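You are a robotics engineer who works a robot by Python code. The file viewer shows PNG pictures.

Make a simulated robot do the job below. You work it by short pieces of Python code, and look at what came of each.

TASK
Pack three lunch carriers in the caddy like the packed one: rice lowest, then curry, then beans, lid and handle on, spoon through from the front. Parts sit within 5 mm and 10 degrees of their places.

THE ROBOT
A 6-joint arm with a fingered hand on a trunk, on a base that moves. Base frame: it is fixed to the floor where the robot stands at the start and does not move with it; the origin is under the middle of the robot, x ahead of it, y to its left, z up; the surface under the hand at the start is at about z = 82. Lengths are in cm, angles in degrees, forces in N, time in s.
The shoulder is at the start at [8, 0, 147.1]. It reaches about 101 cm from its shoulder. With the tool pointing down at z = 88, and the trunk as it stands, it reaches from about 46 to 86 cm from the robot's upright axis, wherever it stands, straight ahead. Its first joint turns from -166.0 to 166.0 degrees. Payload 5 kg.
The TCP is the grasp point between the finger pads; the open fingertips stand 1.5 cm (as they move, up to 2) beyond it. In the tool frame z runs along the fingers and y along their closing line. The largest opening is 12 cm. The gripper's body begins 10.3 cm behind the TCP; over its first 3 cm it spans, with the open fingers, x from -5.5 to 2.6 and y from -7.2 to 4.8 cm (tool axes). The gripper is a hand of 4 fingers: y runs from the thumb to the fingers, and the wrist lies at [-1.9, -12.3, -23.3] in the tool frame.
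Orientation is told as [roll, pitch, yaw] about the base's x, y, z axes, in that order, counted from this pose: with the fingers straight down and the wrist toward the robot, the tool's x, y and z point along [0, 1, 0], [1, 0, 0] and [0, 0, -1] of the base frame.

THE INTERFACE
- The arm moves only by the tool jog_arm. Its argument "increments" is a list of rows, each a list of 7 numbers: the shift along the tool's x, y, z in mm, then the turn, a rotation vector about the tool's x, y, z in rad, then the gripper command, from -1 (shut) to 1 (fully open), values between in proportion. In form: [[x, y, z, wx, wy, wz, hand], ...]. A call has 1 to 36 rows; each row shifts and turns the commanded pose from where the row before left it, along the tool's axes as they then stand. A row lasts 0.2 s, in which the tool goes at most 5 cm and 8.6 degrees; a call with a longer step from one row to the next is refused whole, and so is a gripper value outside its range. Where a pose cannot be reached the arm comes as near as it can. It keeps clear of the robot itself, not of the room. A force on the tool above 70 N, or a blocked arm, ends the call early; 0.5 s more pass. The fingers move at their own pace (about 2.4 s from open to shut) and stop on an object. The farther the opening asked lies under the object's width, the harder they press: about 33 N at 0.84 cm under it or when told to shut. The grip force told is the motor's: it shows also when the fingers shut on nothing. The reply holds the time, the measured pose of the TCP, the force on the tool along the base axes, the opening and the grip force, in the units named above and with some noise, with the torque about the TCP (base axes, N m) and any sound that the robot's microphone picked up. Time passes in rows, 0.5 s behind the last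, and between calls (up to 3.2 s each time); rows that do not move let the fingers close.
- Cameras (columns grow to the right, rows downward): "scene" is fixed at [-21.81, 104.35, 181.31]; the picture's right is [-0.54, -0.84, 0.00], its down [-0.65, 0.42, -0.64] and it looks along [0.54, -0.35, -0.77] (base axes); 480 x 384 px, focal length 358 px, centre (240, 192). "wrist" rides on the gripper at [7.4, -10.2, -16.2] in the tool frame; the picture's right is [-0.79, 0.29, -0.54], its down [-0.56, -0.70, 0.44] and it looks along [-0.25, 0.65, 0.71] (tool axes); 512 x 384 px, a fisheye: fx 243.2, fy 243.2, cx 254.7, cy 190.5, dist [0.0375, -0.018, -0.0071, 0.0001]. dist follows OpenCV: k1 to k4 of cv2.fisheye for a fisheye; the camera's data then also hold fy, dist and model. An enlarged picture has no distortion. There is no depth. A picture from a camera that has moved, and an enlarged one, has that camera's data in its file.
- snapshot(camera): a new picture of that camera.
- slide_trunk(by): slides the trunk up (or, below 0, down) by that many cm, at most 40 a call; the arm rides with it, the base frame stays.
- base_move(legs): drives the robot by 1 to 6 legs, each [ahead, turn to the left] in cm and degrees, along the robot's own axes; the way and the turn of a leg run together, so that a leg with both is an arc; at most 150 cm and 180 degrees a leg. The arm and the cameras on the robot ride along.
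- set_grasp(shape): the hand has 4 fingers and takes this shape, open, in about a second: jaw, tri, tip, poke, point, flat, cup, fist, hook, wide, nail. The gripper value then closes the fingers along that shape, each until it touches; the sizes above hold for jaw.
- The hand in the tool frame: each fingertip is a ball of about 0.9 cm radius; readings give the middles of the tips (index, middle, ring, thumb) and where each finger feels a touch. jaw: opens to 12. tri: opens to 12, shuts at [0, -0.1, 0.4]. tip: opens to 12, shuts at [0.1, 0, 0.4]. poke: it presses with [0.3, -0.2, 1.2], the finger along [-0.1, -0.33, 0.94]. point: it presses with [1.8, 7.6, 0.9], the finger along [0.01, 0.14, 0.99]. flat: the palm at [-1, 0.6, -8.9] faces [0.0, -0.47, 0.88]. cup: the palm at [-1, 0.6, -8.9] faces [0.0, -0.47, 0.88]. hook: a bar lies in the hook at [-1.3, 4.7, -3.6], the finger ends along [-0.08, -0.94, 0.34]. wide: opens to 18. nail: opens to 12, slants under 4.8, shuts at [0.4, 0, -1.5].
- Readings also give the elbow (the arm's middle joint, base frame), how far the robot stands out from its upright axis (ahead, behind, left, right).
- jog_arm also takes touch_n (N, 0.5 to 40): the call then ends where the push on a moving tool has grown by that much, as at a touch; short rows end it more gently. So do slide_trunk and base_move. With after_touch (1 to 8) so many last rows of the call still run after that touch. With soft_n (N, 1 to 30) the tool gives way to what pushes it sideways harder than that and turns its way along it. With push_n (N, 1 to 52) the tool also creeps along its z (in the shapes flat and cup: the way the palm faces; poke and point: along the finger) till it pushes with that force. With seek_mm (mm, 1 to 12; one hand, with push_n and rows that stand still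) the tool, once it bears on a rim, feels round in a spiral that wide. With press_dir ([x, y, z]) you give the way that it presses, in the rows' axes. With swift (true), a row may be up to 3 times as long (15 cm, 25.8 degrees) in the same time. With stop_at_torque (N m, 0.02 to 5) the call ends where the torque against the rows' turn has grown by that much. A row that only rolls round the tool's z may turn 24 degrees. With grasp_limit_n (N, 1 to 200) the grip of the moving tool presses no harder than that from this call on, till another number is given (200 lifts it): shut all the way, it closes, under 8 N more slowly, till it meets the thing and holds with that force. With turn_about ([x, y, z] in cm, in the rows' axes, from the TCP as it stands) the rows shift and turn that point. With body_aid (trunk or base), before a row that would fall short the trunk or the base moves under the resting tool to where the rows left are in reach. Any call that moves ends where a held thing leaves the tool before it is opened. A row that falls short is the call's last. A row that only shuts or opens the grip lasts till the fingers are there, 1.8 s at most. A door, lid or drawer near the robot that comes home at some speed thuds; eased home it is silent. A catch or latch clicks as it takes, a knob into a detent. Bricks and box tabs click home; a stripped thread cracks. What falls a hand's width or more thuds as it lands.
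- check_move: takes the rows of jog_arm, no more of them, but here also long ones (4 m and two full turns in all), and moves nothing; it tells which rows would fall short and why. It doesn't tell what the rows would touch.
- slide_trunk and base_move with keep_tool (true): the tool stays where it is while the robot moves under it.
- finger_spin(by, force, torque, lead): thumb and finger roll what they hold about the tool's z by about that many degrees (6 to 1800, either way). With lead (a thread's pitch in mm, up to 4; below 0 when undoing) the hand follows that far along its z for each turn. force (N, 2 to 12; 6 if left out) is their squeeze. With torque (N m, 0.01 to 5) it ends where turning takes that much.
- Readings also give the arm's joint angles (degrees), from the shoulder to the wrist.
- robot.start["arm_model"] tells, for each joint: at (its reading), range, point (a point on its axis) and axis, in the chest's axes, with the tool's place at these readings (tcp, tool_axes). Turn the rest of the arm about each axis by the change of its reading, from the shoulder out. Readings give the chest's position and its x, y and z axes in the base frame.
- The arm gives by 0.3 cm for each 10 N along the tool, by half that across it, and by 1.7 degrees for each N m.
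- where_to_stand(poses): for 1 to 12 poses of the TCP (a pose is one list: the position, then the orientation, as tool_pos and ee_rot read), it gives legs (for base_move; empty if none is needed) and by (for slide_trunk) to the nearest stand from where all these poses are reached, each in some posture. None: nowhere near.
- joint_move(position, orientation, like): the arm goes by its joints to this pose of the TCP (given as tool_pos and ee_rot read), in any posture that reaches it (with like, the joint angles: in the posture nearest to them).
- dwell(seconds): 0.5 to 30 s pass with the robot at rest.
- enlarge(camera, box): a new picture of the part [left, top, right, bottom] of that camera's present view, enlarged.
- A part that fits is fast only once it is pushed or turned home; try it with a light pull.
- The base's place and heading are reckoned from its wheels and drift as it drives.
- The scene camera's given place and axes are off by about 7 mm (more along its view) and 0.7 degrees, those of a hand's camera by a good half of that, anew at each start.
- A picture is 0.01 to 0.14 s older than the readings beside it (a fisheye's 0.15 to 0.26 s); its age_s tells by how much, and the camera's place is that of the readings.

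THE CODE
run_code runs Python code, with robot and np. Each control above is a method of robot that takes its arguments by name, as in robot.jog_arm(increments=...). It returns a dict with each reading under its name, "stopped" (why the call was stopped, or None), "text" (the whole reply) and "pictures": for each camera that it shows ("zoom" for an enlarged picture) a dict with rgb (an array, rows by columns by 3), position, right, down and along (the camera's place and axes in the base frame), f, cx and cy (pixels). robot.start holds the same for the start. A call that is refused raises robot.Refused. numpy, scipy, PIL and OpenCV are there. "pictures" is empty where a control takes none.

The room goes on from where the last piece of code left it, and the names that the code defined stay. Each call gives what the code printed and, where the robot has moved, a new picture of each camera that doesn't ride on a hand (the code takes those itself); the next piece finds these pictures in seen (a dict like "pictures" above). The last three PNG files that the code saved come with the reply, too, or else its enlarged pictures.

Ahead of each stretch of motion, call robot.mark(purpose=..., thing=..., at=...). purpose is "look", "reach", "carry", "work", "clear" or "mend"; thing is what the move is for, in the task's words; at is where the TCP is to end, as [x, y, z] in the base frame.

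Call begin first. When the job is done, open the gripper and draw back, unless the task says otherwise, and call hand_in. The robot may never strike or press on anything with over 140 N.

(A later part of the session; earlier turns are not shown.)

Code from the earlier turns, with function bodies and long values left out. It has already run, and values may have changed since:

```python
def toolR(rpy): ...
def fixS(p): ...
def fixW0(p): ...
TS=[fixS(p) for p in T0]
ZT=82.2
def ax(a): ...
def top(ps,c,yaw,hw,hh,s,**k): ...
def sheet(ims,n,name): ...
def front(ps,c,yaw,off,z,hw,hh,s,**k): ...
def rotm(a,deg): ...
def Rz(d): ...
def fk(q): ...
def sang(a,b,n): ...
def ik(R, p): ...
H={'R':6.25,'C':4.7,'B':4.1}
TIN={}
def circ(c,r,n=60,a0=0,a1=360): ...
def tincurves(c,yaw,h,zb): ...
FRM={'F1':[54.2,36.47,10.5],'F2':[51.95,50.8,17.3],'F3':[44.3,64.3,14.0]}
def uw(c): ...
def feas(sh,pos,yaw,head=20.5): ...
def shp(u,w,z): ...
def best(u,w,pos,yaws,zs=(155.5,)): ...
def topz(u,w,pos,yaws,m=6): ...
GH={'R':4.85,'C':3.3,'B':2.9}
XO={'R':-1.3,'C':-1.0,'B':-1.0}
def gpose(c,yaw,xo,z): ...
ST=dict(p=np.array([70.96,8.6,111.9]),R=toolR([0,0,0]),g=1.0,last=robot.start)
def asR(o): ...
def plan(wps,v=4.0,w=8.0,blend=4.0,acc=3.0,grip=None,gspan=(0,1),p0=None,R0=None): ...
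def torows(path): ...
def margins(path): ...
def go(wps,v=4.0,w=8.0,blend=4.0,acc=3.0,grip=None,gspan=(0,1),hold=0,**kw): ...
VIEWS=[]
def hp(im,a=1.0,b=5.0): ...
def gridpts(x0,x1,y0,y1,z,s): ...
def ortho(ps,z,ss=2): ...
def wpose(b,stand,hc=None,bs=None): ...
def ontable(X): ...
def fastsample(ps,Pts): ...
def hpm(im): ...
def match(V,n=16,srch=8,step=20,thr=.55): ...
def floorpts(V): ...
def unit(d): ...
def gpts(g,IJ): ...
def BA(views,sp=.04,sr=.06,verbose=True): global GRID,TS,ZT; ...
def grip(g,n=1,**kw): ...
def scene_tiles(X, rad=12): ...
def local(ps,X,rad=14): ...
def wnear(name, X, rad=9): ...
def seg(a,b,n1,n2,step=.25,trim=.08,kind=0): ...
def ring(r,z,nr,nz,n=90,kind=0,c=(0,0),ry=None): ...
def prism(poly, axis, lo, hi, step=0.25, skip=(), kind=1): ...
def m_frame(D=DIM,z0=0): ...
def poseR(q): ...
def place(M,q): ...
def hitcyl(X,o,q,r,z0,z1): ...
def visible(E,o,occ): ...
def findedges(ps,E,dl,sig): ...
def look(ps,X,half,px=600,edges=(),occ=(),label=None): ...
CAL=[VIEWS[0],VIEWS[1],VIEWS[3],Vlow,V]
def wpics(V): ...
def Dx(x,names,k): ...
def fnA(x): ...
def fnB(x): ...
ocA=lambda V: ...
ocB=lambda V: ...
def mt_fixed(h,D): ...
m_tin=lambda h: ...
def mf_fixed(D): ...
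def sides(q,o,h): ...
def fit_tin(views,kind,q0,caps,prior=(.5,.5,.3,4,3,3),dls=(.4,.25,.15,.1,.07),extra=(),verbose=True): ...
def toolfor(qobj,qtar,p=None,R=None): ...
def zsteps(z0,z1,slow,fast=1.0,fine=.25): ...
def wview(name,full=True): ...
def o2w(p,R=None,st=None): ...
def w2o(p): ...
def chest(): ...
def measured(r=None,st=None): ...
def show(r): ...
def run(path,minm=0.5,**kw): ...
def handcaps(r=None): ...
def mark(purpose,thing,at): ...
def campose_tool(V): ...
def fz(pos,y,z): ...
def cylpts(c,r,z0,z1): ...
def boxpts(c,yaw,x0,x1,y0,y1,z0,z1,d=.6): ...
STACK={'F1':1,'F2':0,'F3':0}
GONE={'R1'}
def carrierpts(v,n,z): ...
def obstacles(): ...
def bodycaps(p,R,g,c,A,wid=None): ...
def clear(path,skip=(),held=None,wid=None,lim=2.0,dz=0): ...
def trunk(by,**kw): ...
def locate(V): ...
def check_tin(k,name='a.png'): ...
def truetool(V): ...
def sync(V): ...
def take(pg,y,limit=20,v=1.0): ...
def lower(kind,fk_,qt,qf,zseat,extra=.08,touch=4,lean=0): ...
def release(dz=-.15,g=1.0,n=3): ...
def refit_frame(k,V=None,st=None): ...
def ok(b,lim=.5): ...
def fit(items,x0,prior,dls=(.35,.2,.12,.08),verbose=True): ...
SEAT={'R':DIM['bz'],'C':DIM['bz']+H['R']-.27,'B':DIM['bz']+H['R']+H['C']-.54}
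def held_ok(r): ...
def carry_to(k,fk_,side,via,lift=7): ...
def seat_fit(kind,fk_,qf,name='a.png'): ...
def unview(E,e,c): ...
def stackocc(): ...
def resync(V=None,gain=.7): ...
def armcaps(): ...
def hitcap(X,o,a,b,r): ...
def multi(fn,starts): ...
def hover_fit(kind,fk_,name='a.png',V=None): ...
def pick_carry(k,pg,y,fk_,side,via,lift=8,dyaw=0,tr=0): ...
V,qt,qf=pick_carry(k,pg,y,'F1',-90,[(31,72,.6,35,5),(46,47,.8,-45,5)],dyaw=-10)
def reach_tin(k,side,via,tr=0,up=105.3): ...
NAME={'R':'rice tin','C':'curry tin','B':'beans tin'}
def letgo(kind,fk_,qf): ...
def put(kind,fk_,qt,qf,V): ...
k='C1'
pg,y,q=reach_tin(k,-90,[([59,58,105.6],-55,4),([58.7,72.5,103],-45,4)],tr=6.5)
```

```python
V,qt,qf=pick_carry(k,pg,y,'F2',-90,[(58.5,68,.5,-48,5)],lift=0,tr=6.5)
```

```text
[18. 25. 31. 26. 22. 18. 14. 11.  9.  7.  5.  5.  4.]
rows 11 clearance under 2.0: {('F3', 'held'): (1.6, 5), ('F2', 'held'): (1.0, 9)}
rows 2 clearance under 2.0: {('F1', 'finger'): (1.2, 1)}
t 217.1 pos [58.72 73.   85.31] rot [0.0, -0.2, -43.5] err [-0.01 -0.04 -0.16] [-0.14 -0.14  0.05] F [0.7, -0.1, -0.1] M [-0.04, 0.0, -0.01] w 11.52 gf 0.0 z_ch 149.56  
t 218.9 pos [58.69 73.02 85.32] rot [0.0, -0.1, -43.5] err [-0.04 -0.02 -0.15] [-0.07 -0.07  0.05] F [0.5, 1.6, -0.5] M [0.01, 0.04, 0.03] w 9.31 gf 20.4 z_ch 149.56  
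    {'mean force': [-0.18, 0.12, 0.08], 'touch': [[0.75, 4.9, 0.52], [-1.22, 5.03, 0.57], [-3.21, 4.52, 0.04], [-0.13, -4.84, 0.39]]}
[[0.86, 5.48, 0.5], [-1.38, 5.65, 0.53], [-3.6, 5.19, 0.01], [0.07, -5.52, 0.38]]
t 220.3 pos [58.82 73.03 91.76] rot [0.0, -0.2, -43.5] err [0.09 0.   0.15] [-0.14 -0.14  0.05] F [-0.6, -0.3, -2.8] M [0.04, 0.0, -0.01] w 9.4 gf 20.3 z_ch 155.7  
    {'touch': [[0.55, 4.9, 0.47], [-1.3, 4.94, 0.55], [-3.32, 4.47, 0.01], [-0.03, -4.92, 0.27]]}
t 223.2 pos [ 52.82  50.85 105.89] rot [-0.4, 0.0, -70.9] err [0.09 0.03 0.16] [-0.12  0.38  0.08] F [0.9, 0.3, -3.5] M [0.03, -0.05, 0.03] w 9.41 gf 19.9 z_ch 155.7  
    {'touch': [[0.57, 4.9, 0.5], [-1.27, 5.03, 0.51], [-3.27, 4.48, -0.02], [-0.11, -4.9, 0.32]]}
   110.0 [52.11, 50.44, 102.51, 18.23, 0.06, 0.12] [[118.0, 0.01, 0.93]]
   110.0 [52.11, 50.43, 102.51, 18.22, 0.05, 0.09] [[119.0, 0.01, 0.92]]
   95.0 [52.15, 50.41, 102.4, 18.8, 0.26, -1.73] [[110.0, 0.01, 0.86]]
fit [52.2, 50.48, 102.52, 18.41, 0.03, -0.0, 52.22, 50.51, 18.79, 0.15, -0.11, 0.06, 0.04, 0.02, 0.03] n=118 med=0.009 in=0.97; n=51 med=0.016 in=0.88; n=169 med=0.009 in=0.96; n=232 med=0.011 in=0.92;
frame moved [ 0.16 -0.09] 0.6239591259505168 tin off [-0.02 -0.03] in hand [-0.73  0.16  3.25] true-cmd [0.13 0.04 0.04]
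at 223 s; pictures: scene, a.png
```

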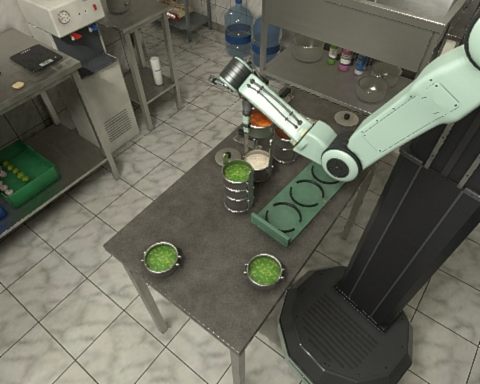

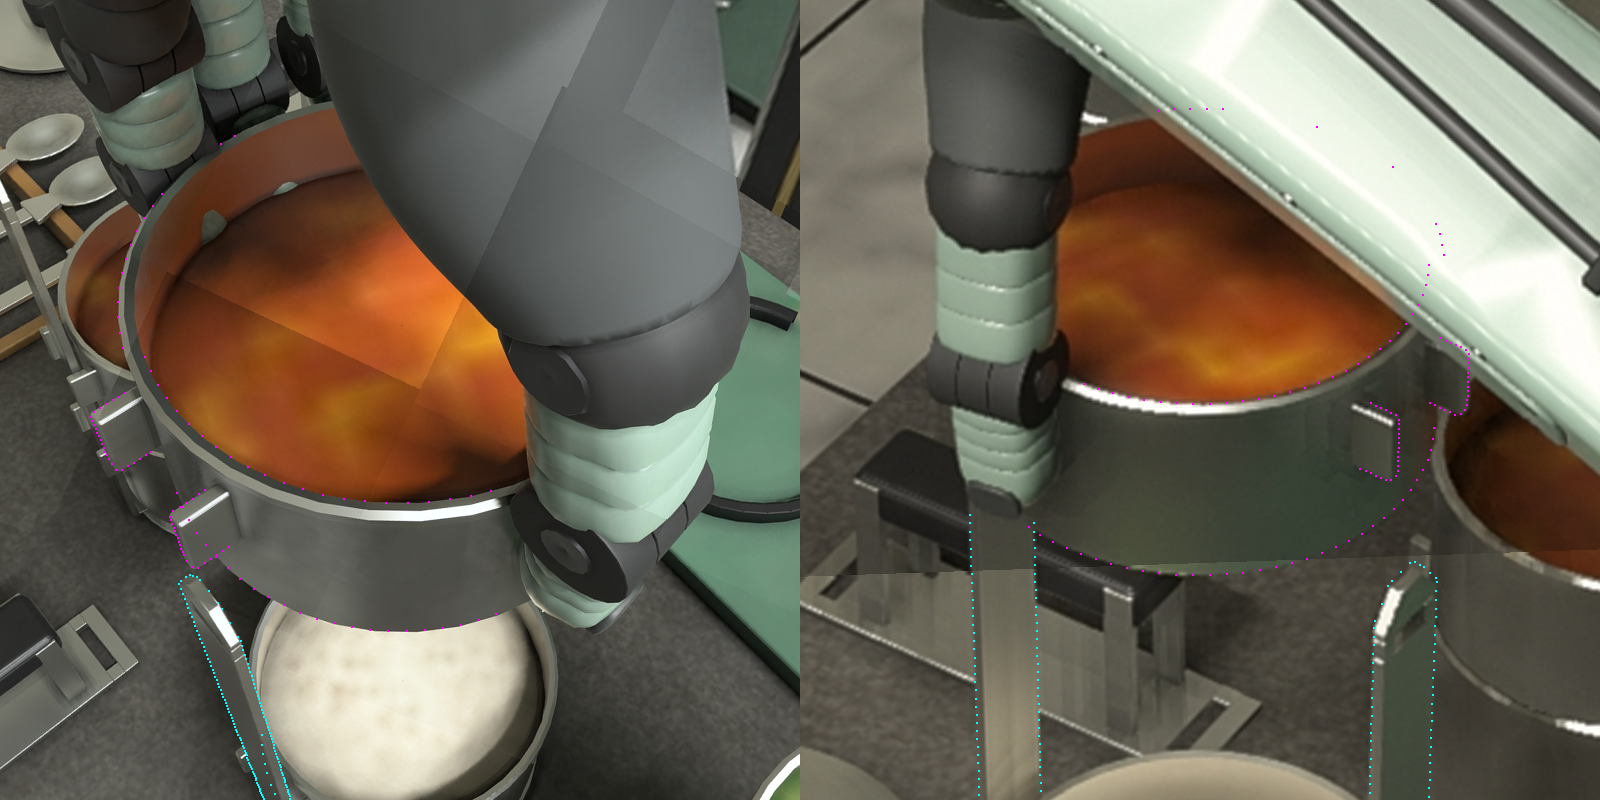

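```python
put('C','F2',qt,qf,V)
k='B2'; pg,y,q=reach_tin(k,-90,[([46,70,106],-42,5)],tr=13.5)
```

```text
rows 9 clearance under 1.0: {('F2', 'palm'): (0.6, 8)}
t 230.4 pos [52.86 50.84 91.7 ] rot [-0.4, -0.1, -70.1] err [ 0.12 -0.03  0.3 ] [-0.19  0.34 -0.19] F [0.0, -0.2, -1.9] M [0.06, -0.02, 0.0] w 9.44 gf 20.0 z_ch 155.7  
    {'touch': [[0.55, 4.84, 0.47], [-1.26, 4.99, 0.53], [-3.2, 4.5, -0.03], [-0.1, -4.93, 0.28]]}
view CF2down 64 10 [-0.    0.12  0.1 ] [ 0.02 -0.02  0.05]
fit [52.28, 50.58, 88.28, 18.82, 1.35, 0.1] n=51 med=0.017 in=0.65; n=47 med=0.016 in=0.74;
over seat -0.1523435364439809 off axis [0.06 0.06]
by hand height -0.14657294030348744
Traceback (most recent call last):
  File "code62", line 2, in <module>
    put('C','F2',qt,qf,V)
    ~~~^^^^^^^^^^^^^^^^^^
  File "code60", line 10, in put
    if not(-.35<dz<.08 and (r['stopped'] or r['ft_force'][2]>-1)): raise RuntimeError('not seated for sure')
                                                                   ^^^^^^^^^^^^^^^^^^^^^^^^^^^^^^^^^^^^^^^^^
RuntimeError: not seated for sure
at 230 s; pictures: scene, b.png
```

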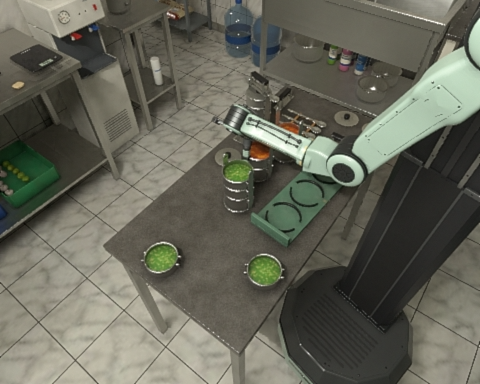

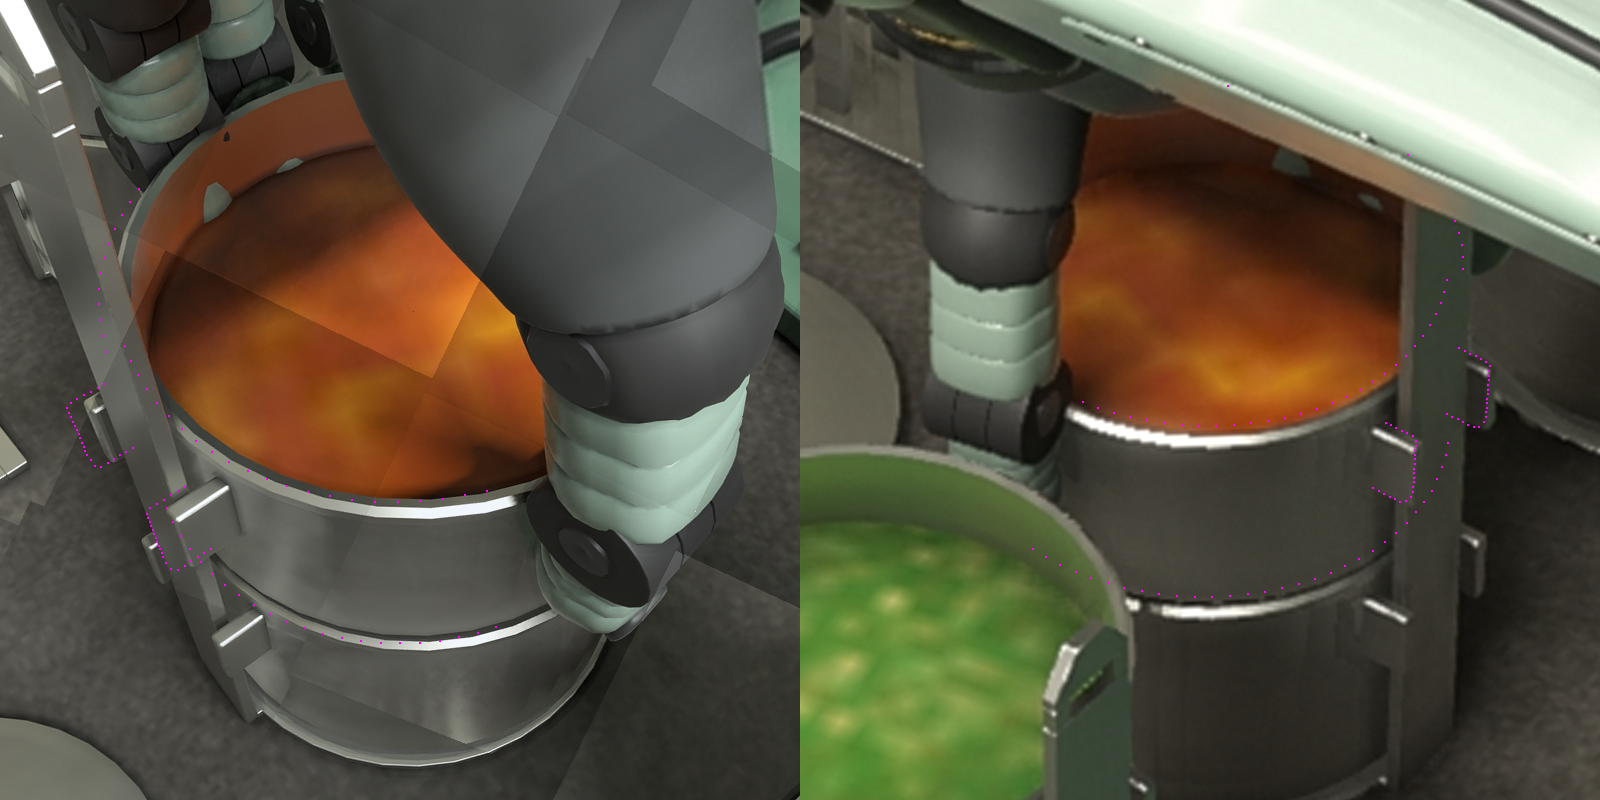

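```python
p0=ST['p'].copy(); wv=-ax(qf[3])[1]
r=run([(p0+wv*.05-[0,0,.1],ST['R'],-1)]+[(p0+wv*.1-[0,0,.2],ST['R'],-1)]*3)
V2=wview('CF2down2'); 
sheet([look(wpics(V2),[qf[0],qf[1],ZT+7],7,800),look(scene_tiles([qf[0],qf[1],89],9),[qf[0],qf[1],ZT+7],7,800)],2,'a.png')
```

```text
t 231.2 pos [52.76 51.01 91.64] rot [-0.3, 0.0, -70.1] err [0.05 0.05 0.44] [-0.07  0.28 -0.19] F [0.8, -0.9, 0.6] M [0.02, -0.05, 0.0] w 9.44 gf 20.0 z_ch 155.71  
    {'mean force': [0.98, -0.3, 0.05], 'touch': [[0.61, 4.92, 0.51], [-1.34, 5.06, 0.48], [-3.2, 4.43, 0.06], [-0.08, -4.87, 0.27]]}
at 231 s; pictures: scene, a.png
```

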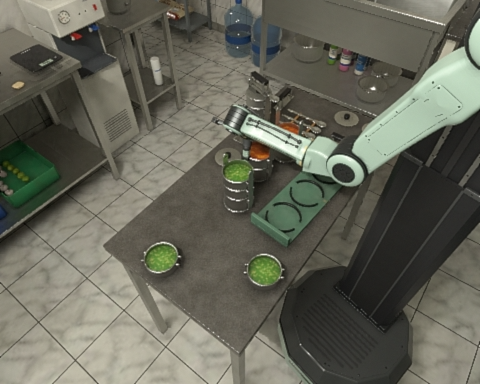

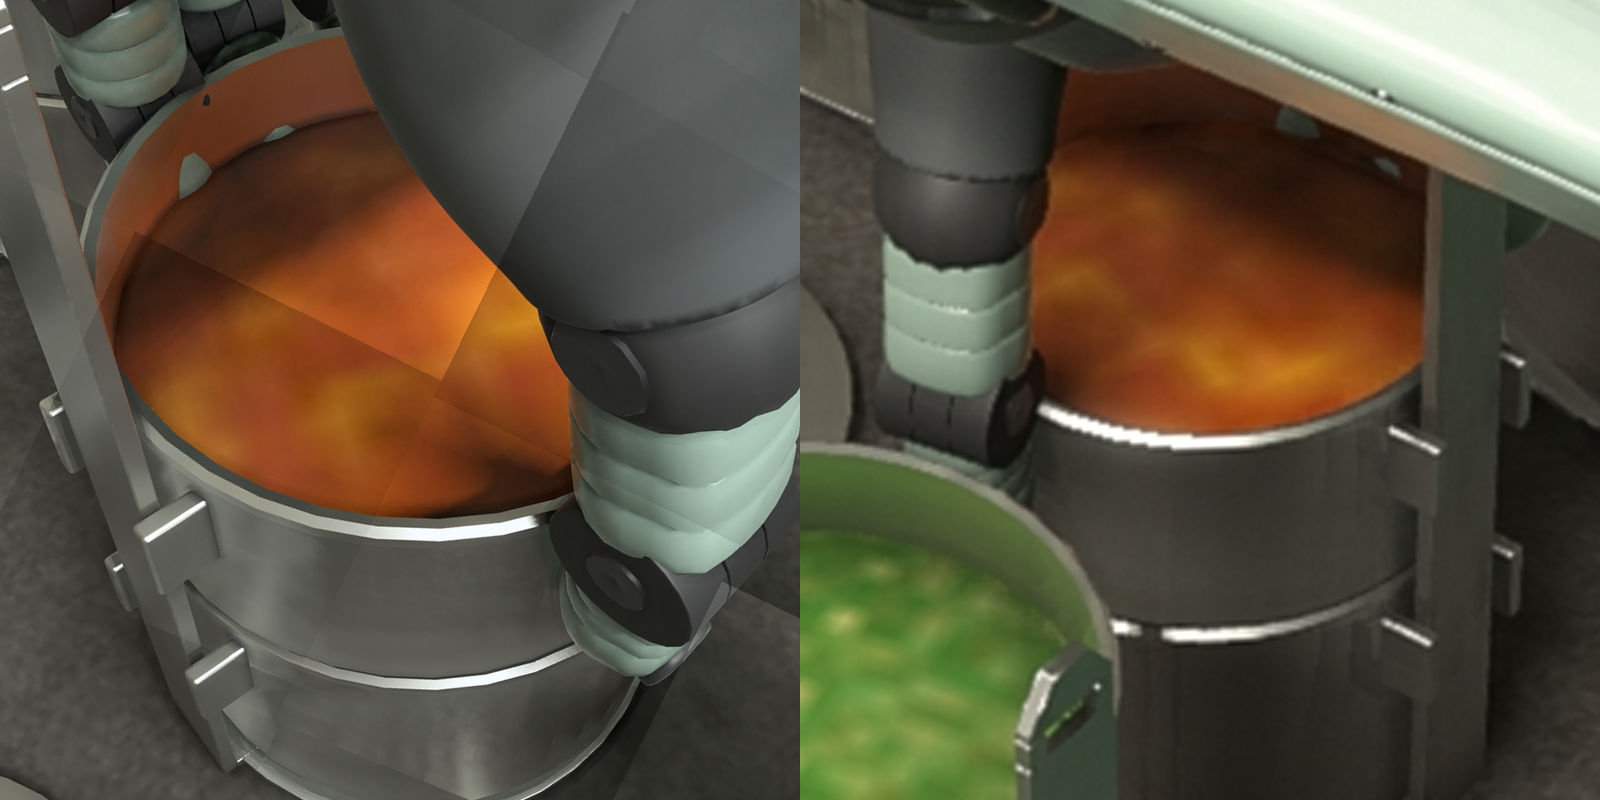

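```python
letgo('C','F2',qf)
k='B2'; pg,y,q=reach_tin(k,-90,[([46,70,106],-42,5)],tr=13.5)
```

```text
t 233.5 pos [52.75 50.9  91.43] rot [-0.4, -0.1, -70.1] err [ 0.04 -0.06  0.23] [-0.19  0.34 -0.19] F [-0.2, -0.2, 1.1] M [0.01, -0.02, -0.01] w 11.98 gf 0.0 z_ch 155.7  
    {'mean force': [0.2, -0.1, 0.4]}
rows 16 clearance under 2.0: {}
[22. 19. 15. 10.  5.  5.  5.  6.  7.  7.  7.  6.  6.  6.  7.  9. 11. 13. 14.]
rows 2 clearance under 2.0: {}
[12.43]
t 237.7 pos [ 36.39  97.16 103.2 ] rot [-0.4, -0.4, -39.8] err [0.03 0.13 0.13] [-0.56 -0.04 -0.15] F [0.0, -0.6, -0.4] M [0.0, 0.0, 0.0] w 11.98 gf 0.1 z_ch 155.7  
t 239.7 pos [36.36 97.13 89.74] rot [-0.4, -0.3, -39.8] err [ 0.    0.1  -0.13] [-0.5   0.03 -0.15] F [0.1, -0.5, 0.6] M [-0.01, -0.02, 0.01] w 11.98 gf 0.0 z_ch 142.5  
view B2pre 104 18 [ 0.08  0.   -0.01] [-0.06  0.1   0.08]
fit [35.9, 96.51, 82.07, 49.47, 0.01, 0.02] n=142 med=0.009 in=0.96; n=117 med=0.010 in=0.88;
B2 moved [0.   0.01] -0.023070313272434362
at 240 s; pictures: scene, a.png
```

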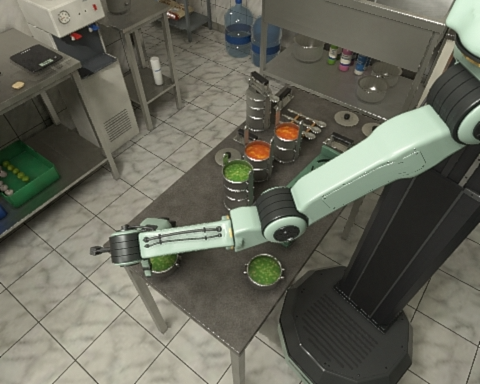

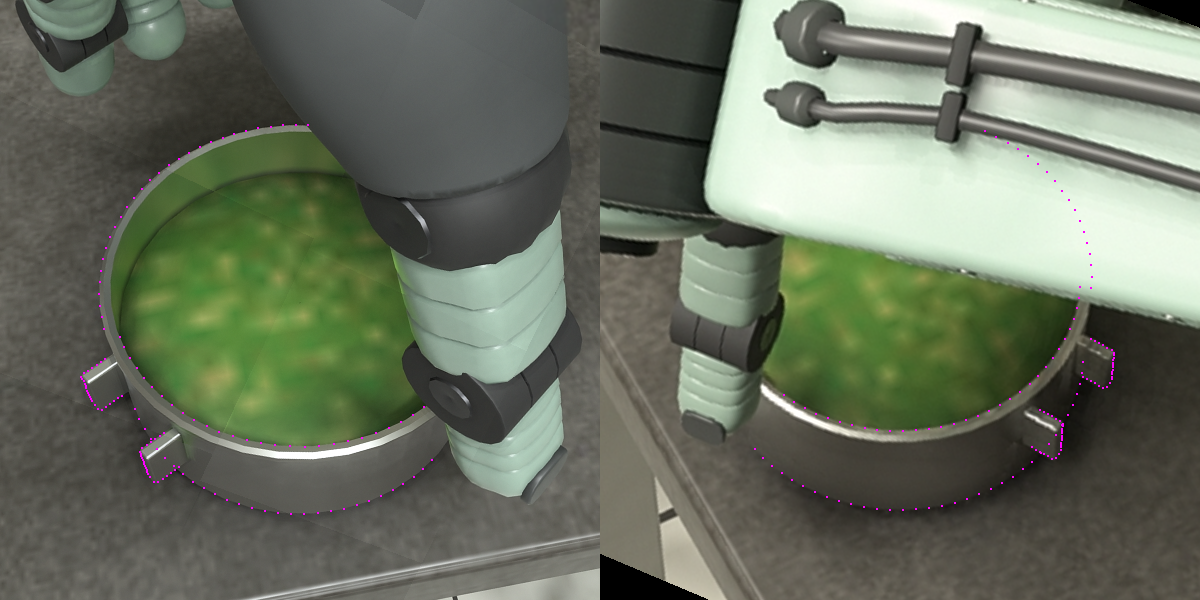

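```python
resync(gain=.6)
V,qt,qf=pick_carry(k,pg,y,'F2',-90,[(42,81,.8,-40,6),(48,64,.8,-50,5)],lift=0,tr=13.5)
```

```text
resync [ 0.05  0.05 -0.2 ] [-0.41 -0.05 -0.1 ]
[14. 19. 15. 11.  9.  7.  6.  6.  5.  6.  6.  6.  6.  6.  6.  6.  5.  5.]
rows 16 clearance under 2.0: {('F3', 'held'): (1.5, 11), ('F2', 'held'): (1.0, 14)}
rows 2 clearance under 2.0: {}
t 242.2 pos [36.35 97.09 84.89] rot [0.0, 0.3, -39.8] err [-0.01  0.06 -0.08] [ 0.2   0.23 -0.15] F [0.7, 0.7, 1.0] M [0.0, 0.0, -0.03] w 11.98 gf 0.1 z_ch 142.5  
t 244.1 pos [36.32 97.08 84.89] rot [0.1, 0.5, -39.9] err [-0.03  0.05 -0.08] [ 0.4   0.31 -0.25] F [-1.1, -0.3, -0.1] M [0.05, 0.05, 0.02] w 9.39 gf 19.4 z_ch 142.5  
    {'mean force': [-0.15, -0.12, -0.12], 'touch': [[0.6, 4.92, 0.42], [-1.24, 5.12, 0.51], [-3.25, 4.65, -0.02], [-0.04, -4.79, 0.35]]}
[[0.77, 5.57, 0.53], [-1.35, 5.77, 0.47], [-3.59, 5.19, -0.01], [0.1, -5.41, 0.43]]
t 246.3 pos [36.44 97.14 98.27] rot [0.0, 0.4, -39.8] err [0.08 0.11 0.1 ] [ 0.26  0.3  -0.15] F [0.5, 0.4, -1.8] M [-0.01, 0.0, 0.0] w 9.37 gf 19.7 z_ch 155.7  
    {'touch': [[0.59, 4.88, 0.49], [-1.29, 5.13, 0.53], [-3.32, 4.61, -0.06], [-0.12, -4.83, 0.32]]}
t 250.4 pos [ 53.03  50.73 105.41] rot [-0.1, 0.2, -70.5] err [ 0.14 -0.01  0.18] [ 0.16  0.16 -0.14] F [0.4, 0.0, -1.4] M [-0.01, 0.01, -0.02] w 9.37 gf 20.5 z_ch 155.7  
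    {'touch': [[0.66, 4.89, 0.57], [-1.3, 5.06, 0.56], [-3.29, 4.57, -0.01], [-0.11, -4.82, 0.46]]}
   112.0 [52.33, 50.36, 102.55, 19.39, -0.02, -0.09] [[117.0, 0.0, 0.96]]
   107.0 [52.33, 50.36, 102.54, 19.42, 0.01, -0.13] [[117.0, 0.01, 0.91]]
   92.0 [52.32, 50.24, 102.42, 21.12, -1.7, -0.3] [[110.0, 0.01, 0.84]]
fit [52.33, 50.27, 102.44, 19.4, -0.26, -0.27, 52.18, 50.53, 18.93, -0.06, 0.02, -0.07, 0.01, -0.06, -0.1] n=117 med=0.008 in=0.94; n=50 med=0.010 in=0.94; n=170 med=0.010 in=0.91; n=185 med=0.010 in=0.90;
frame moved [-0.05  0.01] 0.14445313877387278 tin off [ 0.15 -0.26] in hand [-0.78  0.26  2.81] true-cmd [0.11 0.02 0.03]
at 250 s; pictures: scene, a.png
```

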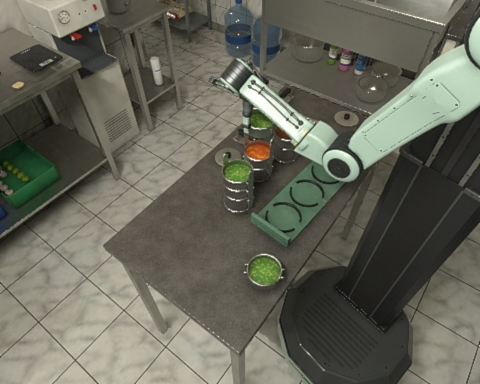

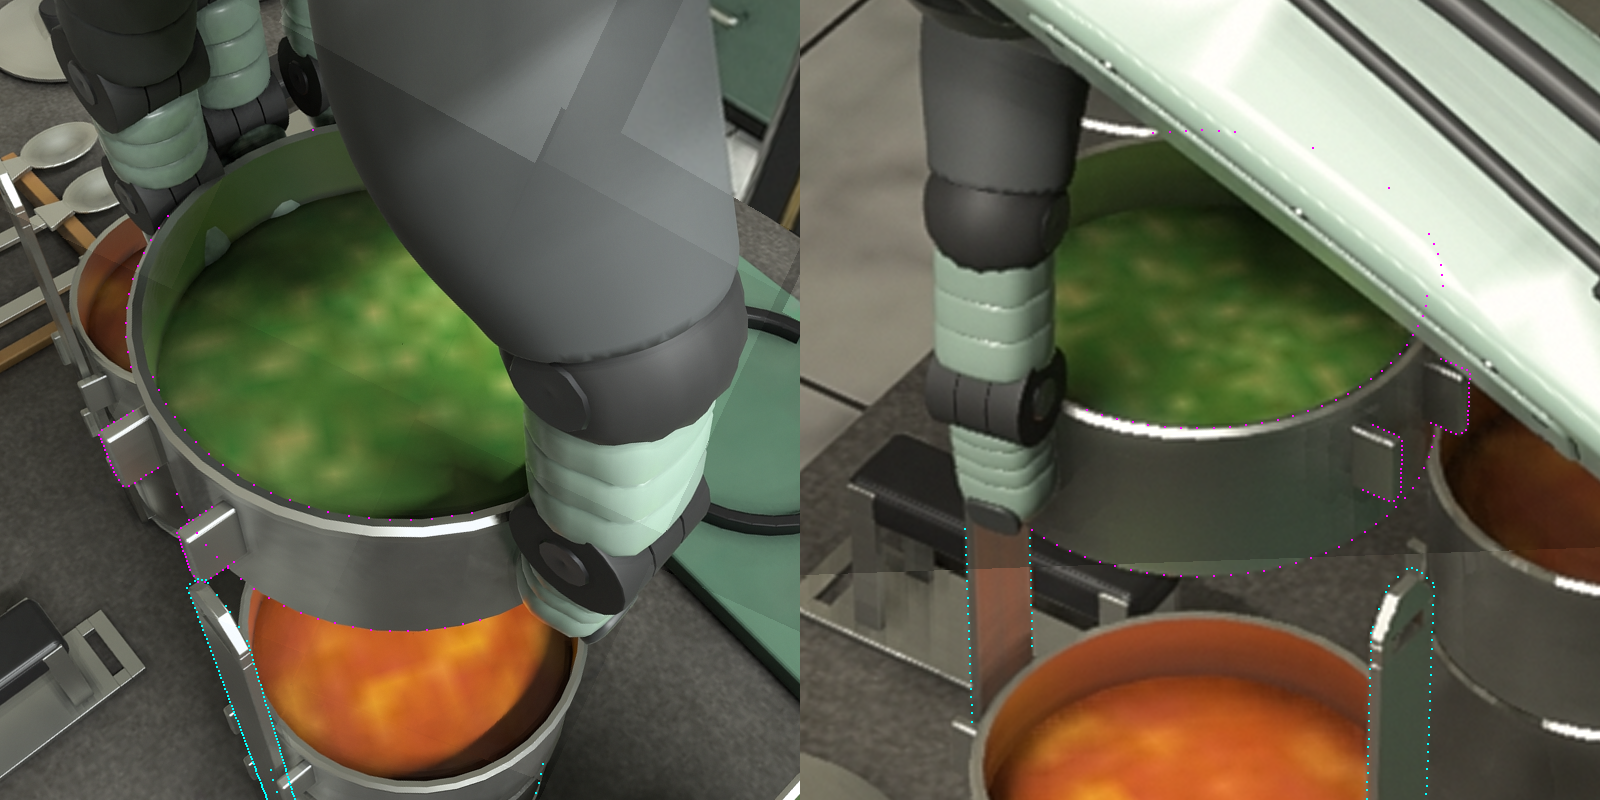

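```python
def put(kind,fk_,qt,qf,V):
    qt=qt.copy(); qt[3]-=.6; p,R=truetool(V); inh=R.T@(qt[:3]-p); dzv=p[2]-campose_tool(V)[0][2]
    r=lower(kind,fk_,qt,qf,ZT+SEAT[kind],extra=.45,touch=5)
    V2=wview(kind+fk_+'down'); p,R=campose_tool(V2); dz=(p+R@inh)[2]+dzv-ZT-SEAT[kind]; print('by hand height',dz)
    c=[qf[0],qf[1],ZT+SEAT[kind]+.5]; sheet([look(wpics(V2),c,7,700),look(scene_tiles(c,9),c,7,700)],2,'b.png')
    if r['stopped']: resync(gain=1)
    if not(-.4<dz<.06 and (r['stopped'] or r['ft_force'][2]>-.8)): raise RuntimeError('not seated for sure')
    letgo(kind,fk_,qf)
put('B','F2',qt,qf,V)
v=TIN['B3']
for s in(-90,90): print(s,margins([(gpose(v,v[2]+s,-.7,ZT+2.9+dz),toolR([0,0,v[2]+s]),1) for dz in(0,4.6,8,12,16,20)])[0])
```

```text
rows 8 clearance under 1.0: {('F2', 'finger'): (0.7, 7), ('F2', 'thumb'): (1.0, 7)}
t 256.1 pos [52.8  51.07 95.78] rot [0.0, 0.2, -70.5] err [0. 0. 0.] [0. 0. 0.] F [0.4, -0.4, -0.3] M [0.05, -0.03, 0.02] w 9.36 gf 20.1 z_ch 155.7 STOP stopped in row 19: the force on the tool changed by as much as was asked; the commanded pose now lies on the row's line, as far along as the tool got
    {'touch': [[0.68, 4.97, 0.42], [-1.33, 5.14, 0.51], [-3.32, 4.56, 0.01], [-0.19, -4.86, 0.38]], 'stopped in row 19': "the force on the tool changed by as much as was asked; the commanded pose now lies on the row's line, as far along as the tool got"}
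by hand height -0.32413151525211603
resync [ 0.11  0.05 -0.12] [0.12 0.07 0.14]
t 258.3 pos [52.81 51.06 95.77] rot [0.0, 0.4, -70.2] err [-0.1  -0.06  0.11] [ 0.07 -0.    0.16] F [-0.4, -0.3, 0.4] M [-0.01, -0.03, 0.01] w 12.0 gf 0.1 z_ch 155.7  
    {'mean force': [0.13, -0.18, 0.0]}
-90 [ 10.21   3.56  -1.19  -6.63 -11.93 -17.04]
90 [24.2  17.97 13.43  8.12  2.84 -2.42]
at 258 s; pictures: scene, b.png
```

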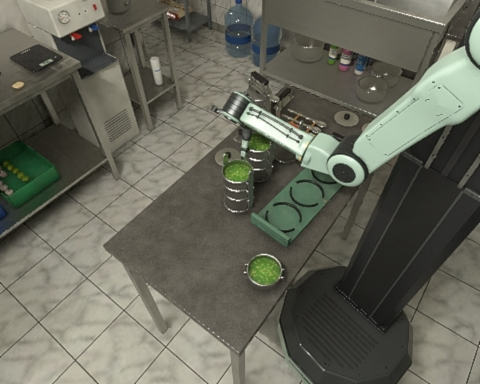

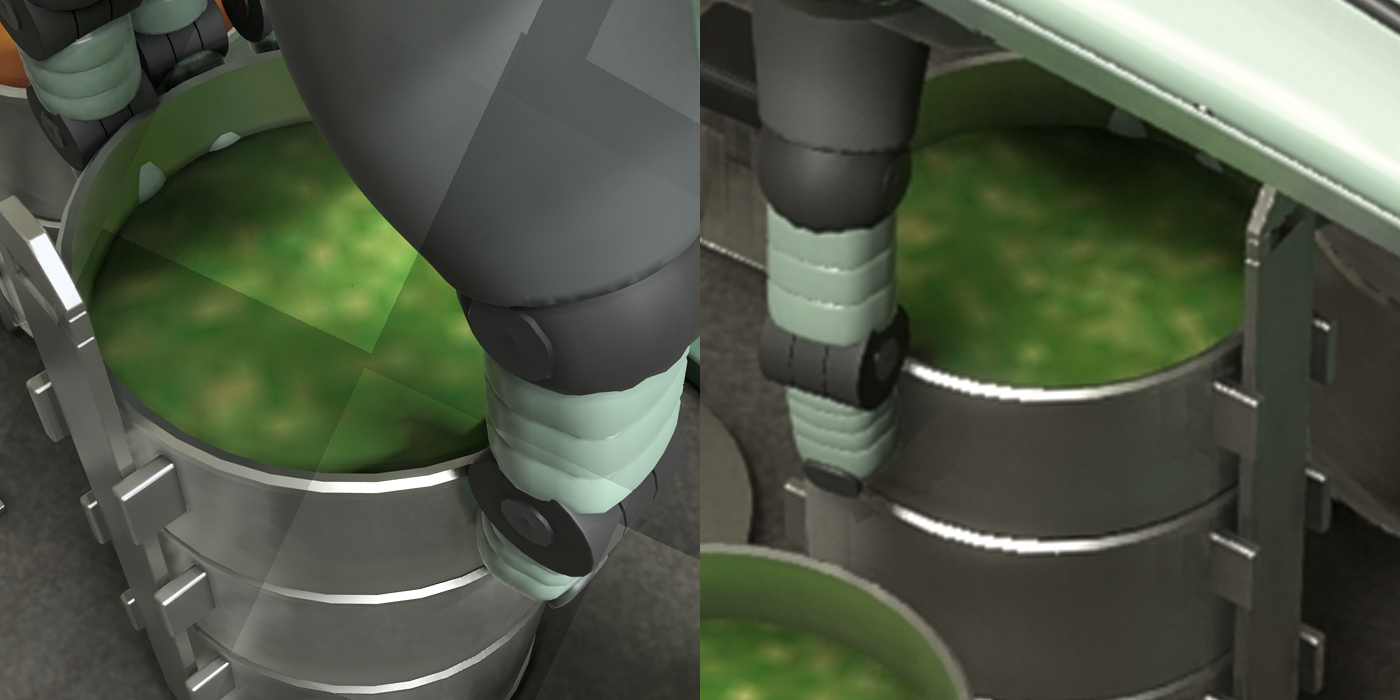

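```python
k='B3'; pg,y,q=reach_tin(k,-90,[([38,57,105.8],-15,4),([19,72,96],-15,4)],tr=0,up=104.5)
```

```text
rows 19 clearance under 2.0: {('F3', 'finger'): (0.2, 9)}
[16. 13.  9.  6.  8. 10. 12. 15. 17. 20. 19. 19. 20. 19. 17. 15. 13. 10.  7.  5.  4.  4.]
rows 2 clearance under 2.0: {}
[10.21]
Traceback (most recent call last):
  File "code67", line 2, in <module>
    k='B3'; pg,y,q=reach_tin(k,-90,[([38,57,105.8],-15,4),([19,72,96],-15,4)],tr=0,up=104.5)
                   ~~~~~~~~~^^^^^^^^^^^^^^^^^^^^^^^^^^^^^^^^^^^^^^^^^^^^^^^^^^^^^^^^^^^^^^^^
  File "code59", line 14, in reach_tin
    if not(ok(b) and ok(b2) and m.min()>1 and m2.min()>3): raise RuntimeError('plan refused, nothing moved')
                                                           ^^^^^^^^^^^^^^^^^^^^^^^^^^^^^^^^^^^^^^^^^^^^^^^^^
RuntimeError: plan refused, nothing moved
at 258 s; pictures: none, as the robot has not moved
```

```python
k='B3'; pg,y,q=reach_tin(k,-90,[([41,56,106],-22,3),([29,65,105],-10,4),([18,72.5,95],-18,3)],tr=0,up=104.8)
```

```text
rows 19 clearance under 2.0: {}
[16. 13.  9.  6.  8. 10. 12. 15. 17. 20. 19. 18. 17. 16. 14. 13. 11.  9.  6.  5.  4.  4.]
rows 2 clearance under 2.0: {}
[10.21]
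t 263.2 pos [16.03 73.21 90.06] rot [0.0, 0.1, -40.0] err [-0.32 -0.22  0.49] [0.07 0.08 0.19] F [-0.6, -0.8, 0.2] M [-0.01, -0.03, -0.01] w 12.0 gf 0.0 z_ch 155.85  
view B3pre 241 3 [-0.01 -0.11  0.04] [ 0.01 -0.06 -0.07]
fit [15.9, 72.91, 82.05, 49.08, 0.01, 0.0] n=145 med=0.009 in=0.90; n=122 med=0.021 in=0.68;
B3 moved [0.01 0.  ] 0.12808879788133964
at 263 s; pictures: scene, a.png
```

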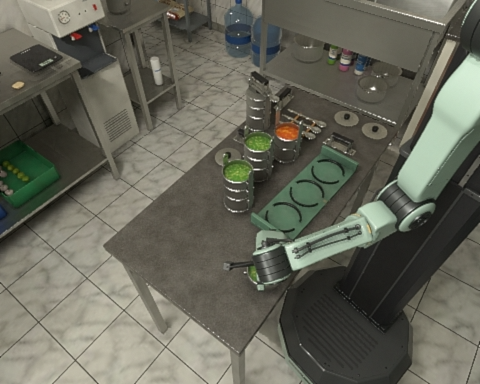

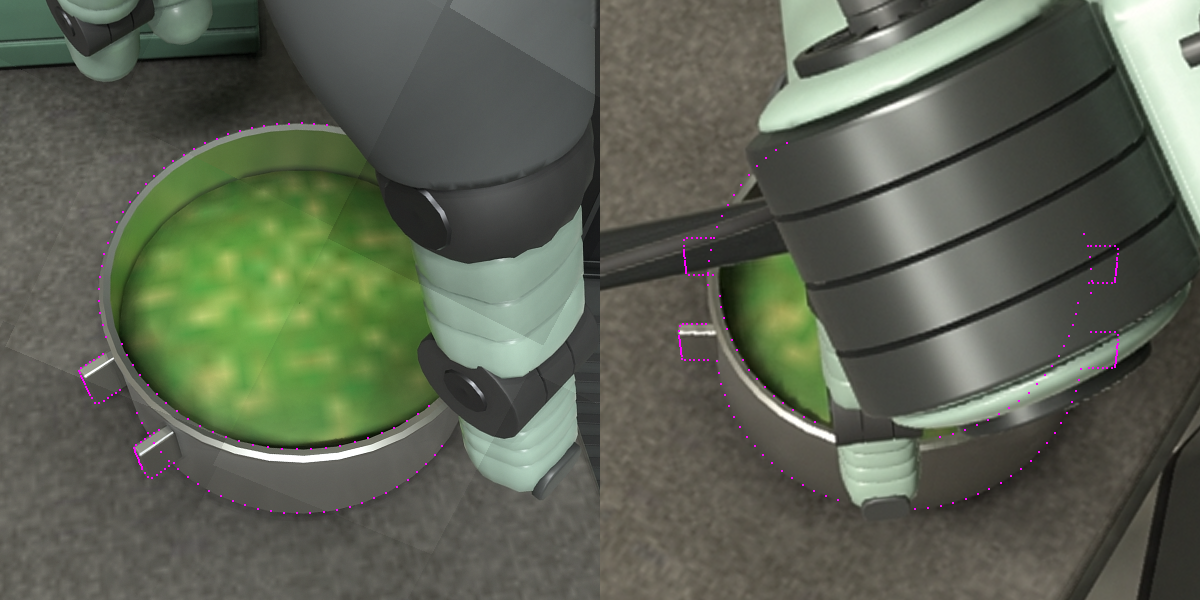

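```python
resync(gain=.8)
V,qt,qf=pick_carry(k,pg,y,'F1',-90,[(28,60,-3,-15,6),(42,43,.6,-48,5)],lift=8,dyaw=14)
```

```text
resync [-0.46 -0.15  0.4 ] [0.05 0.19 0.08]
[10.  9.  7.  7.  8. 10. 13. 16. 19. 17. 16. 17. 17. 18. 17. 15. 14. 13. 11. 11. 10. 10.]
rows 20 clearance under 2.0: {('F1', 'held'): (1.0, 18)}
rows 2 clearance under 2.0: {('F2', 'thumb'): (1.4, 1)}
t 265.8 pos [16.41 73.27 85.12] rot [-0.1, 0.1, -39.9] err [ 0.06 -0.17  0.15] [-0.01  0.14  0.29] F [0.0, -0.2, 0.1] M [-0.01, 0.0, 0.03] w 12.0 gf 0.1 z_ch 155.85  
t 267.6 pos [16.42 73.29 85.1 ] rot [-0.1, 0.1, -39.9] err [ 0.07 -0.15  0.13] [-0.01  0.14  0.29] F [0.8, -0.5, 0.4] M [0.0, 0.02, 0.0] w 9.24 gf 20.8 z_ch 155.85  
    {'mean force': [-0.15, 0.08, -0.05], 'touch': [[0.64, 4.94, 0.49], [-1.27, 5.02, 0.53], [-3.22, 4.48, 0.0], [-0.14, -4.74, 0.37]]}
[[0.77, 5.43, 0.45], [-1.48, 5.66, 0.55], [-3.61, 5.09, 0.0], [-0.02, -5.55, 0.41]]
t 272.6 pos [ 55.24  36.25 104.96] rot [0.0, 0.0, -78.3] err [ 0.26  0.01 -0.27] [ 0.    0.   -0.13] F [-0.3, 0.1, -2.4] M [0.02, 0.0, 0.01] w 9.32 gf 19.8 z_ch 155.85  
    {'touch': [[0.7, 4.81, 0.48], [-1.33, 4.84, 0.53], [-3.08, 4.42, 0.06], [-0.08, -4.9, 0.4]]}
   112.0 [54.68, 36.16, 101.95, 11.06, -0.41, 0.32] [[115.0, 0.0, 0.97]]
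   112.0 [54.68, 36.15, 101.94, 11.03, -0.43, 0.36] [[115.0, 0.0, 0.97]]
   111.0 [54.68, 36.15, 101.94, 11.06, -0.42, 0.32] [[114.0, 0.0, 0.97]]
fit [54.67, 35.99, 101.9, 11.08, -0.6, 0.46, 54.43, 35.89, 11.85, -0.02, 0.29, -0.01, 0.07, -0.13, -0.05] n=115 med=0.009 in=0.97; n=36 med=0.011 in=0.97; n=165 med=0.010 in=0.96; n=200 med=0.011 in=0.90;
frame moved [ 0.13 -0.22] 0.873085938232979 tin off [0.24 0.1 ] in hand [-0.65  0.11  3.04] true-cmd [ 0.32 -0.02 -0.29]
at 273 s; pictures: scene, a.png
```

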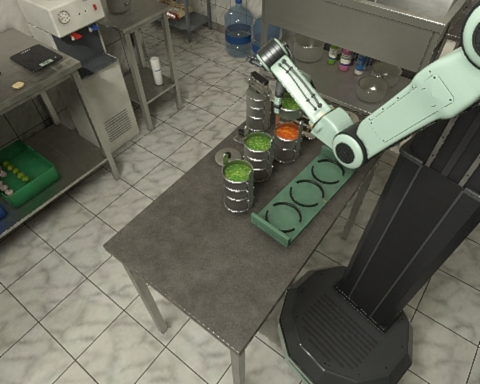

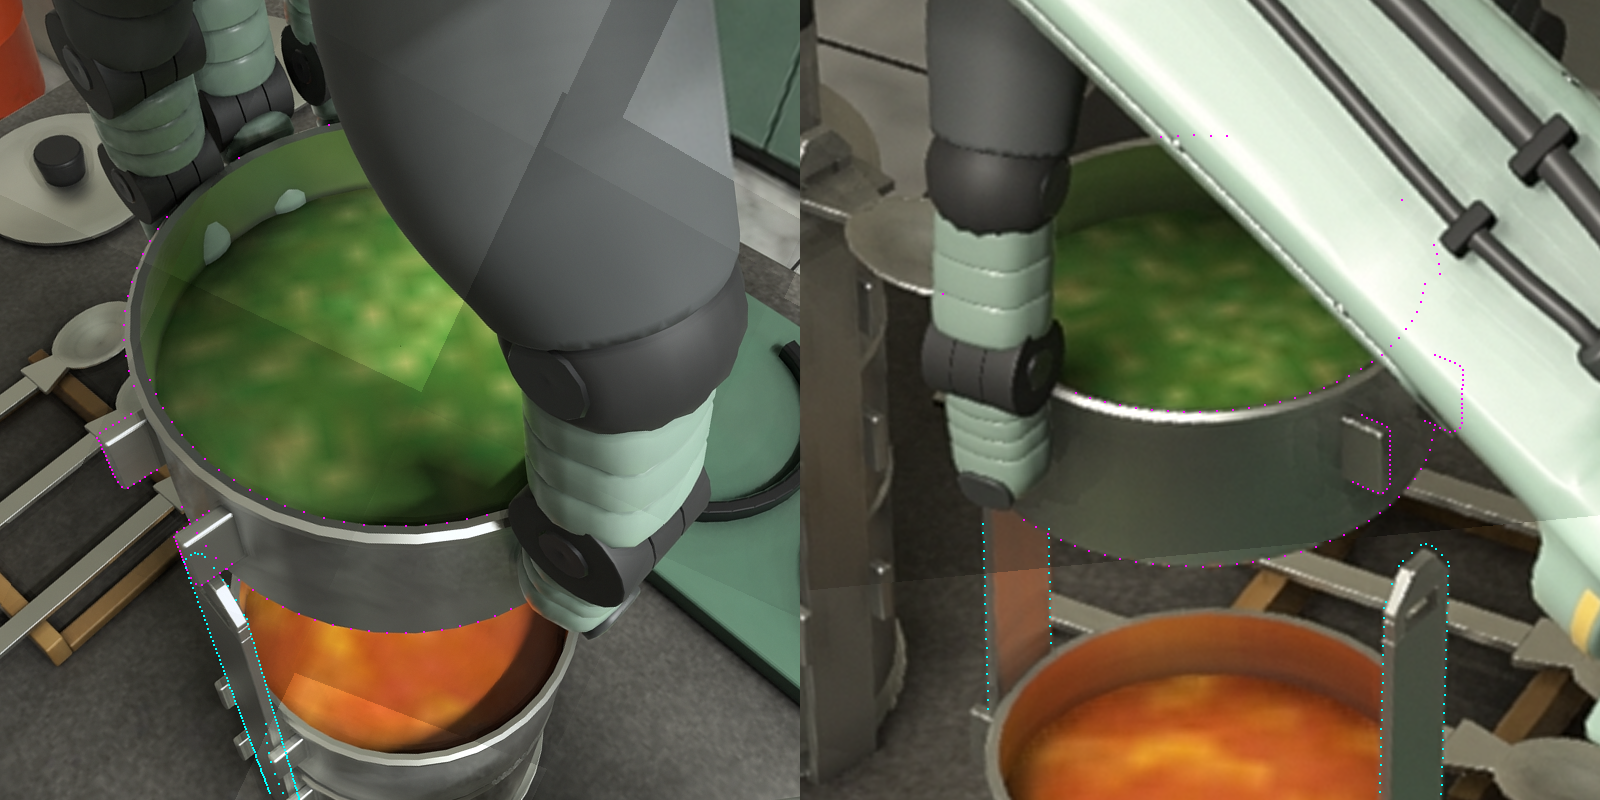

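```python
put('B','F1',qt,qf,V)
```

```text
rows 8 clearance under 1.0: {}
t 277.9 pos [55.11 36.15 95.93] rot [0.4, 0.4, -76.6] err [ 0.4   0.03 -0.04] [-0.14  0.14  0.21] F [-1.1, 0.0, 1.9] M [0.11, 0.07, 0.02] w 9.19 gf 19.6 z_ch 155.86  
    {'touch': [[0.69, 4.81, 0.51], [-1.4, 4.87, 0.49], [-3.21, 4.44, -0.04], [-0.23, -5.01, 0.52]]}
by hand height -0.21458416243555334
t 283.5 pos [54.94 36.26 95.9 ] rot [0.4, 0.3, -76.6] err [ 0.23  0.14 -0.07] [-0.24  0.12  0.21] F [0.2, -0.3, -0.2] M [0.01, 0.02, -0.02] w 11.43 gf 0.0 z_ch 155.85  
    {'mean force': [0.11, -0.07, 0.37]}
at 284 s; pictures: scene, b.png
```

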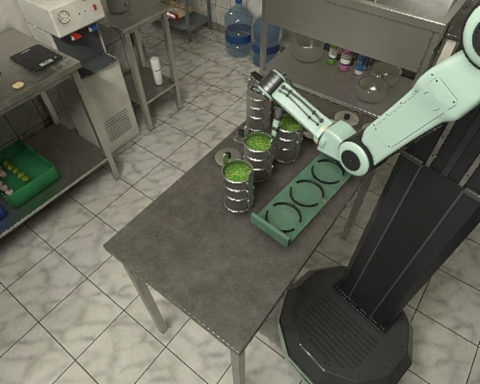

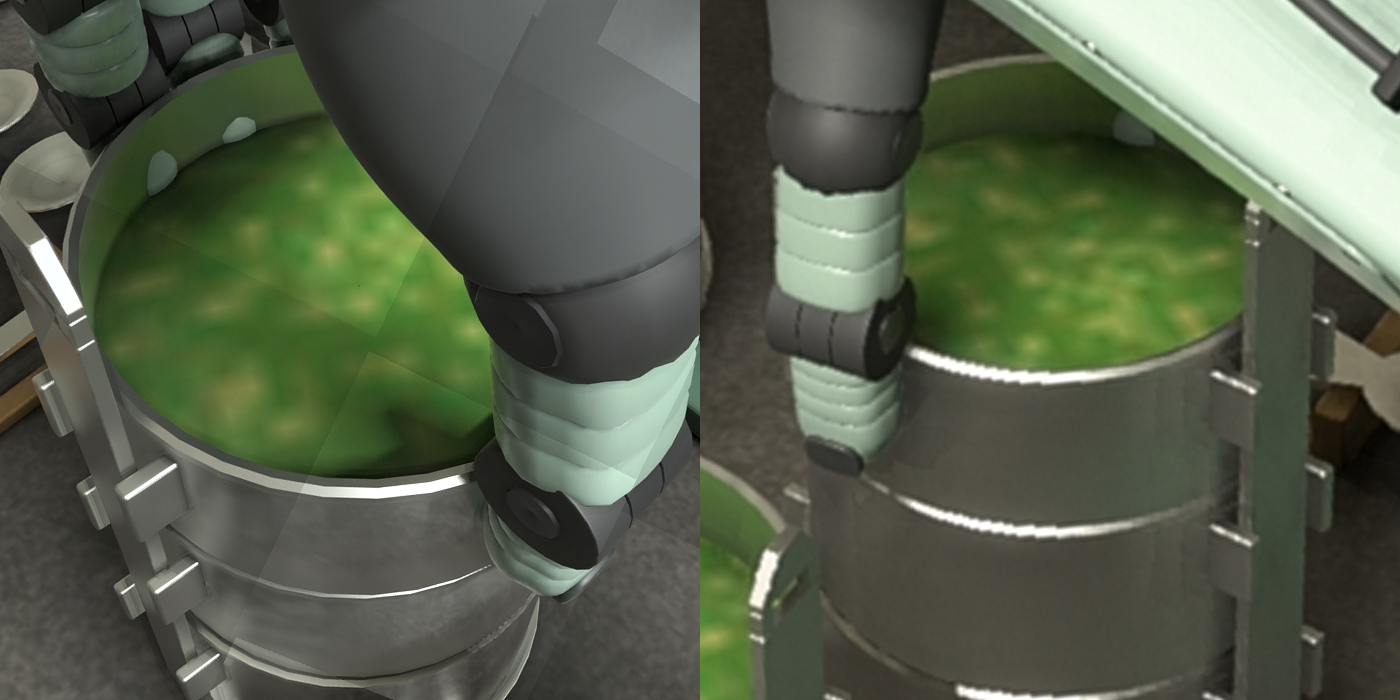

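```python
more=[a for a in VIEWS if a['name'] in('R2pre','C3pre','B1pre','R3pre','C2pre','C1pre','B2pre','B3pre','RF3hover','CF3hover','BF3down','RF2down','CF1down')]
for a in more:
    if 'm' not in a: locate(a)
CAL=CAL[:7]+more; BA(CAL,sp=.07,sr=.08)
Vs={a['name']:a for a in VIEWS}
sheet([look(wpics(Vs['start']),[56.4,1.8,ZT+1],6,600),look(TS,[64.4,56,ZT+1],6,600),look(wpics(Vs['R1low']),[56.4,1.8,ZT+1],6,600),look(wpics(Vs['C1pre']),[64.4,56,ZT+1],6,600),look(wpics(Vs['R1pre2']),[81.9,16.3,ZT+2],7.5,600),look(wpics(Vs['R1hover']),[45.1,16,ZT+2],7.5,600)],3,'a.png')
```

```text
scene [-0.17 -0.74 -0.03] [ 0.01 -0.2  -0.62] hand [-0.28 -0.27 -0.15] [-0.03  0.32  0.43] +- [0.04 0.04 0.05] [0.02 0.03 0.1 ] grid [158.42  55.32   0.36  30.01] ZT 82.019 +-0.076 rms 3.1090026394970036 {0: array([0., 0., 0.]), 1: array([ 0.58, -0.74, -0.85])}
   start 97 17 [ 0.    0.06 -0.01] [-0.01 -0.07 -0.07]
   R1pre 51 17 [ 0.08 -0.11  0.15] [-0.    0.03  0.03]
   R1pre2 53 20 [ 0.    0.03 -0.02] [ 0.1  -0.09 -0.07]
   R1low 60 14 [0.08 0.05 0.11] [0.01 0.03 0.06]
   R1hover 141 9 [ 0.02 -0.07 -0.05] [-0.04  0.02  0.02]
   F1after2 142 5 [-0.01 -0.06 -0.07] [-0.01  0.04  0.01]
   A0 102 17 [ 0.09 -0.02 -0.01] [-0.04  0.01 -0.1 ]
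   R2pre 35 22 [-0.02  0.06  0.07] [ 0.09 -0.    0.05]
   RF3hover 76 7 [ 0.21 -0.18 -0.25] [0.07 0.21 0.04]
   C3pre 50 16 [ 0.01 -0.03  0.02] [ 0.01 -0.    0.27]
   CF3hover 165 5 [ 0.06  0.13 -0.03] [ 0.05 -0.12 -0.1 ]
   B1pre 86 7 [-0.01 -0.03  0.01] [-0.1  -0.03 -0.05]
   BF3down 109 4 [ 0.   -0.   -0.05] [-0.08 -0.06  0.05]
   R3pre 112 5 [-0.02  0.01  0.18] [0.   0.09 0.03]
   RF2down 57 5 [ 0.   -0.01 -0.02] [-0.03  0.05 -0.07]
   C2pre 121 4 [-0.09  0.07 -0.03] [ 0.02 -0.07 -0.05]
   CF1down 80 3 [ 0.04  0.04 -0.04] [-0.12 -0.07 -0.07]
   C1pre 35 16 [-0.02 -0.1   0.06] [0.06 0.06 0.15]
   B2pre 104 18 [ 0.08  0.02 -0.01] [-0.04  0.09  0.09]
   B3pre 241 3 [-0.02 -0.09  0.04] [ 0.04 -0.05 -0.07]
at 284 s; pictures: a.png
```

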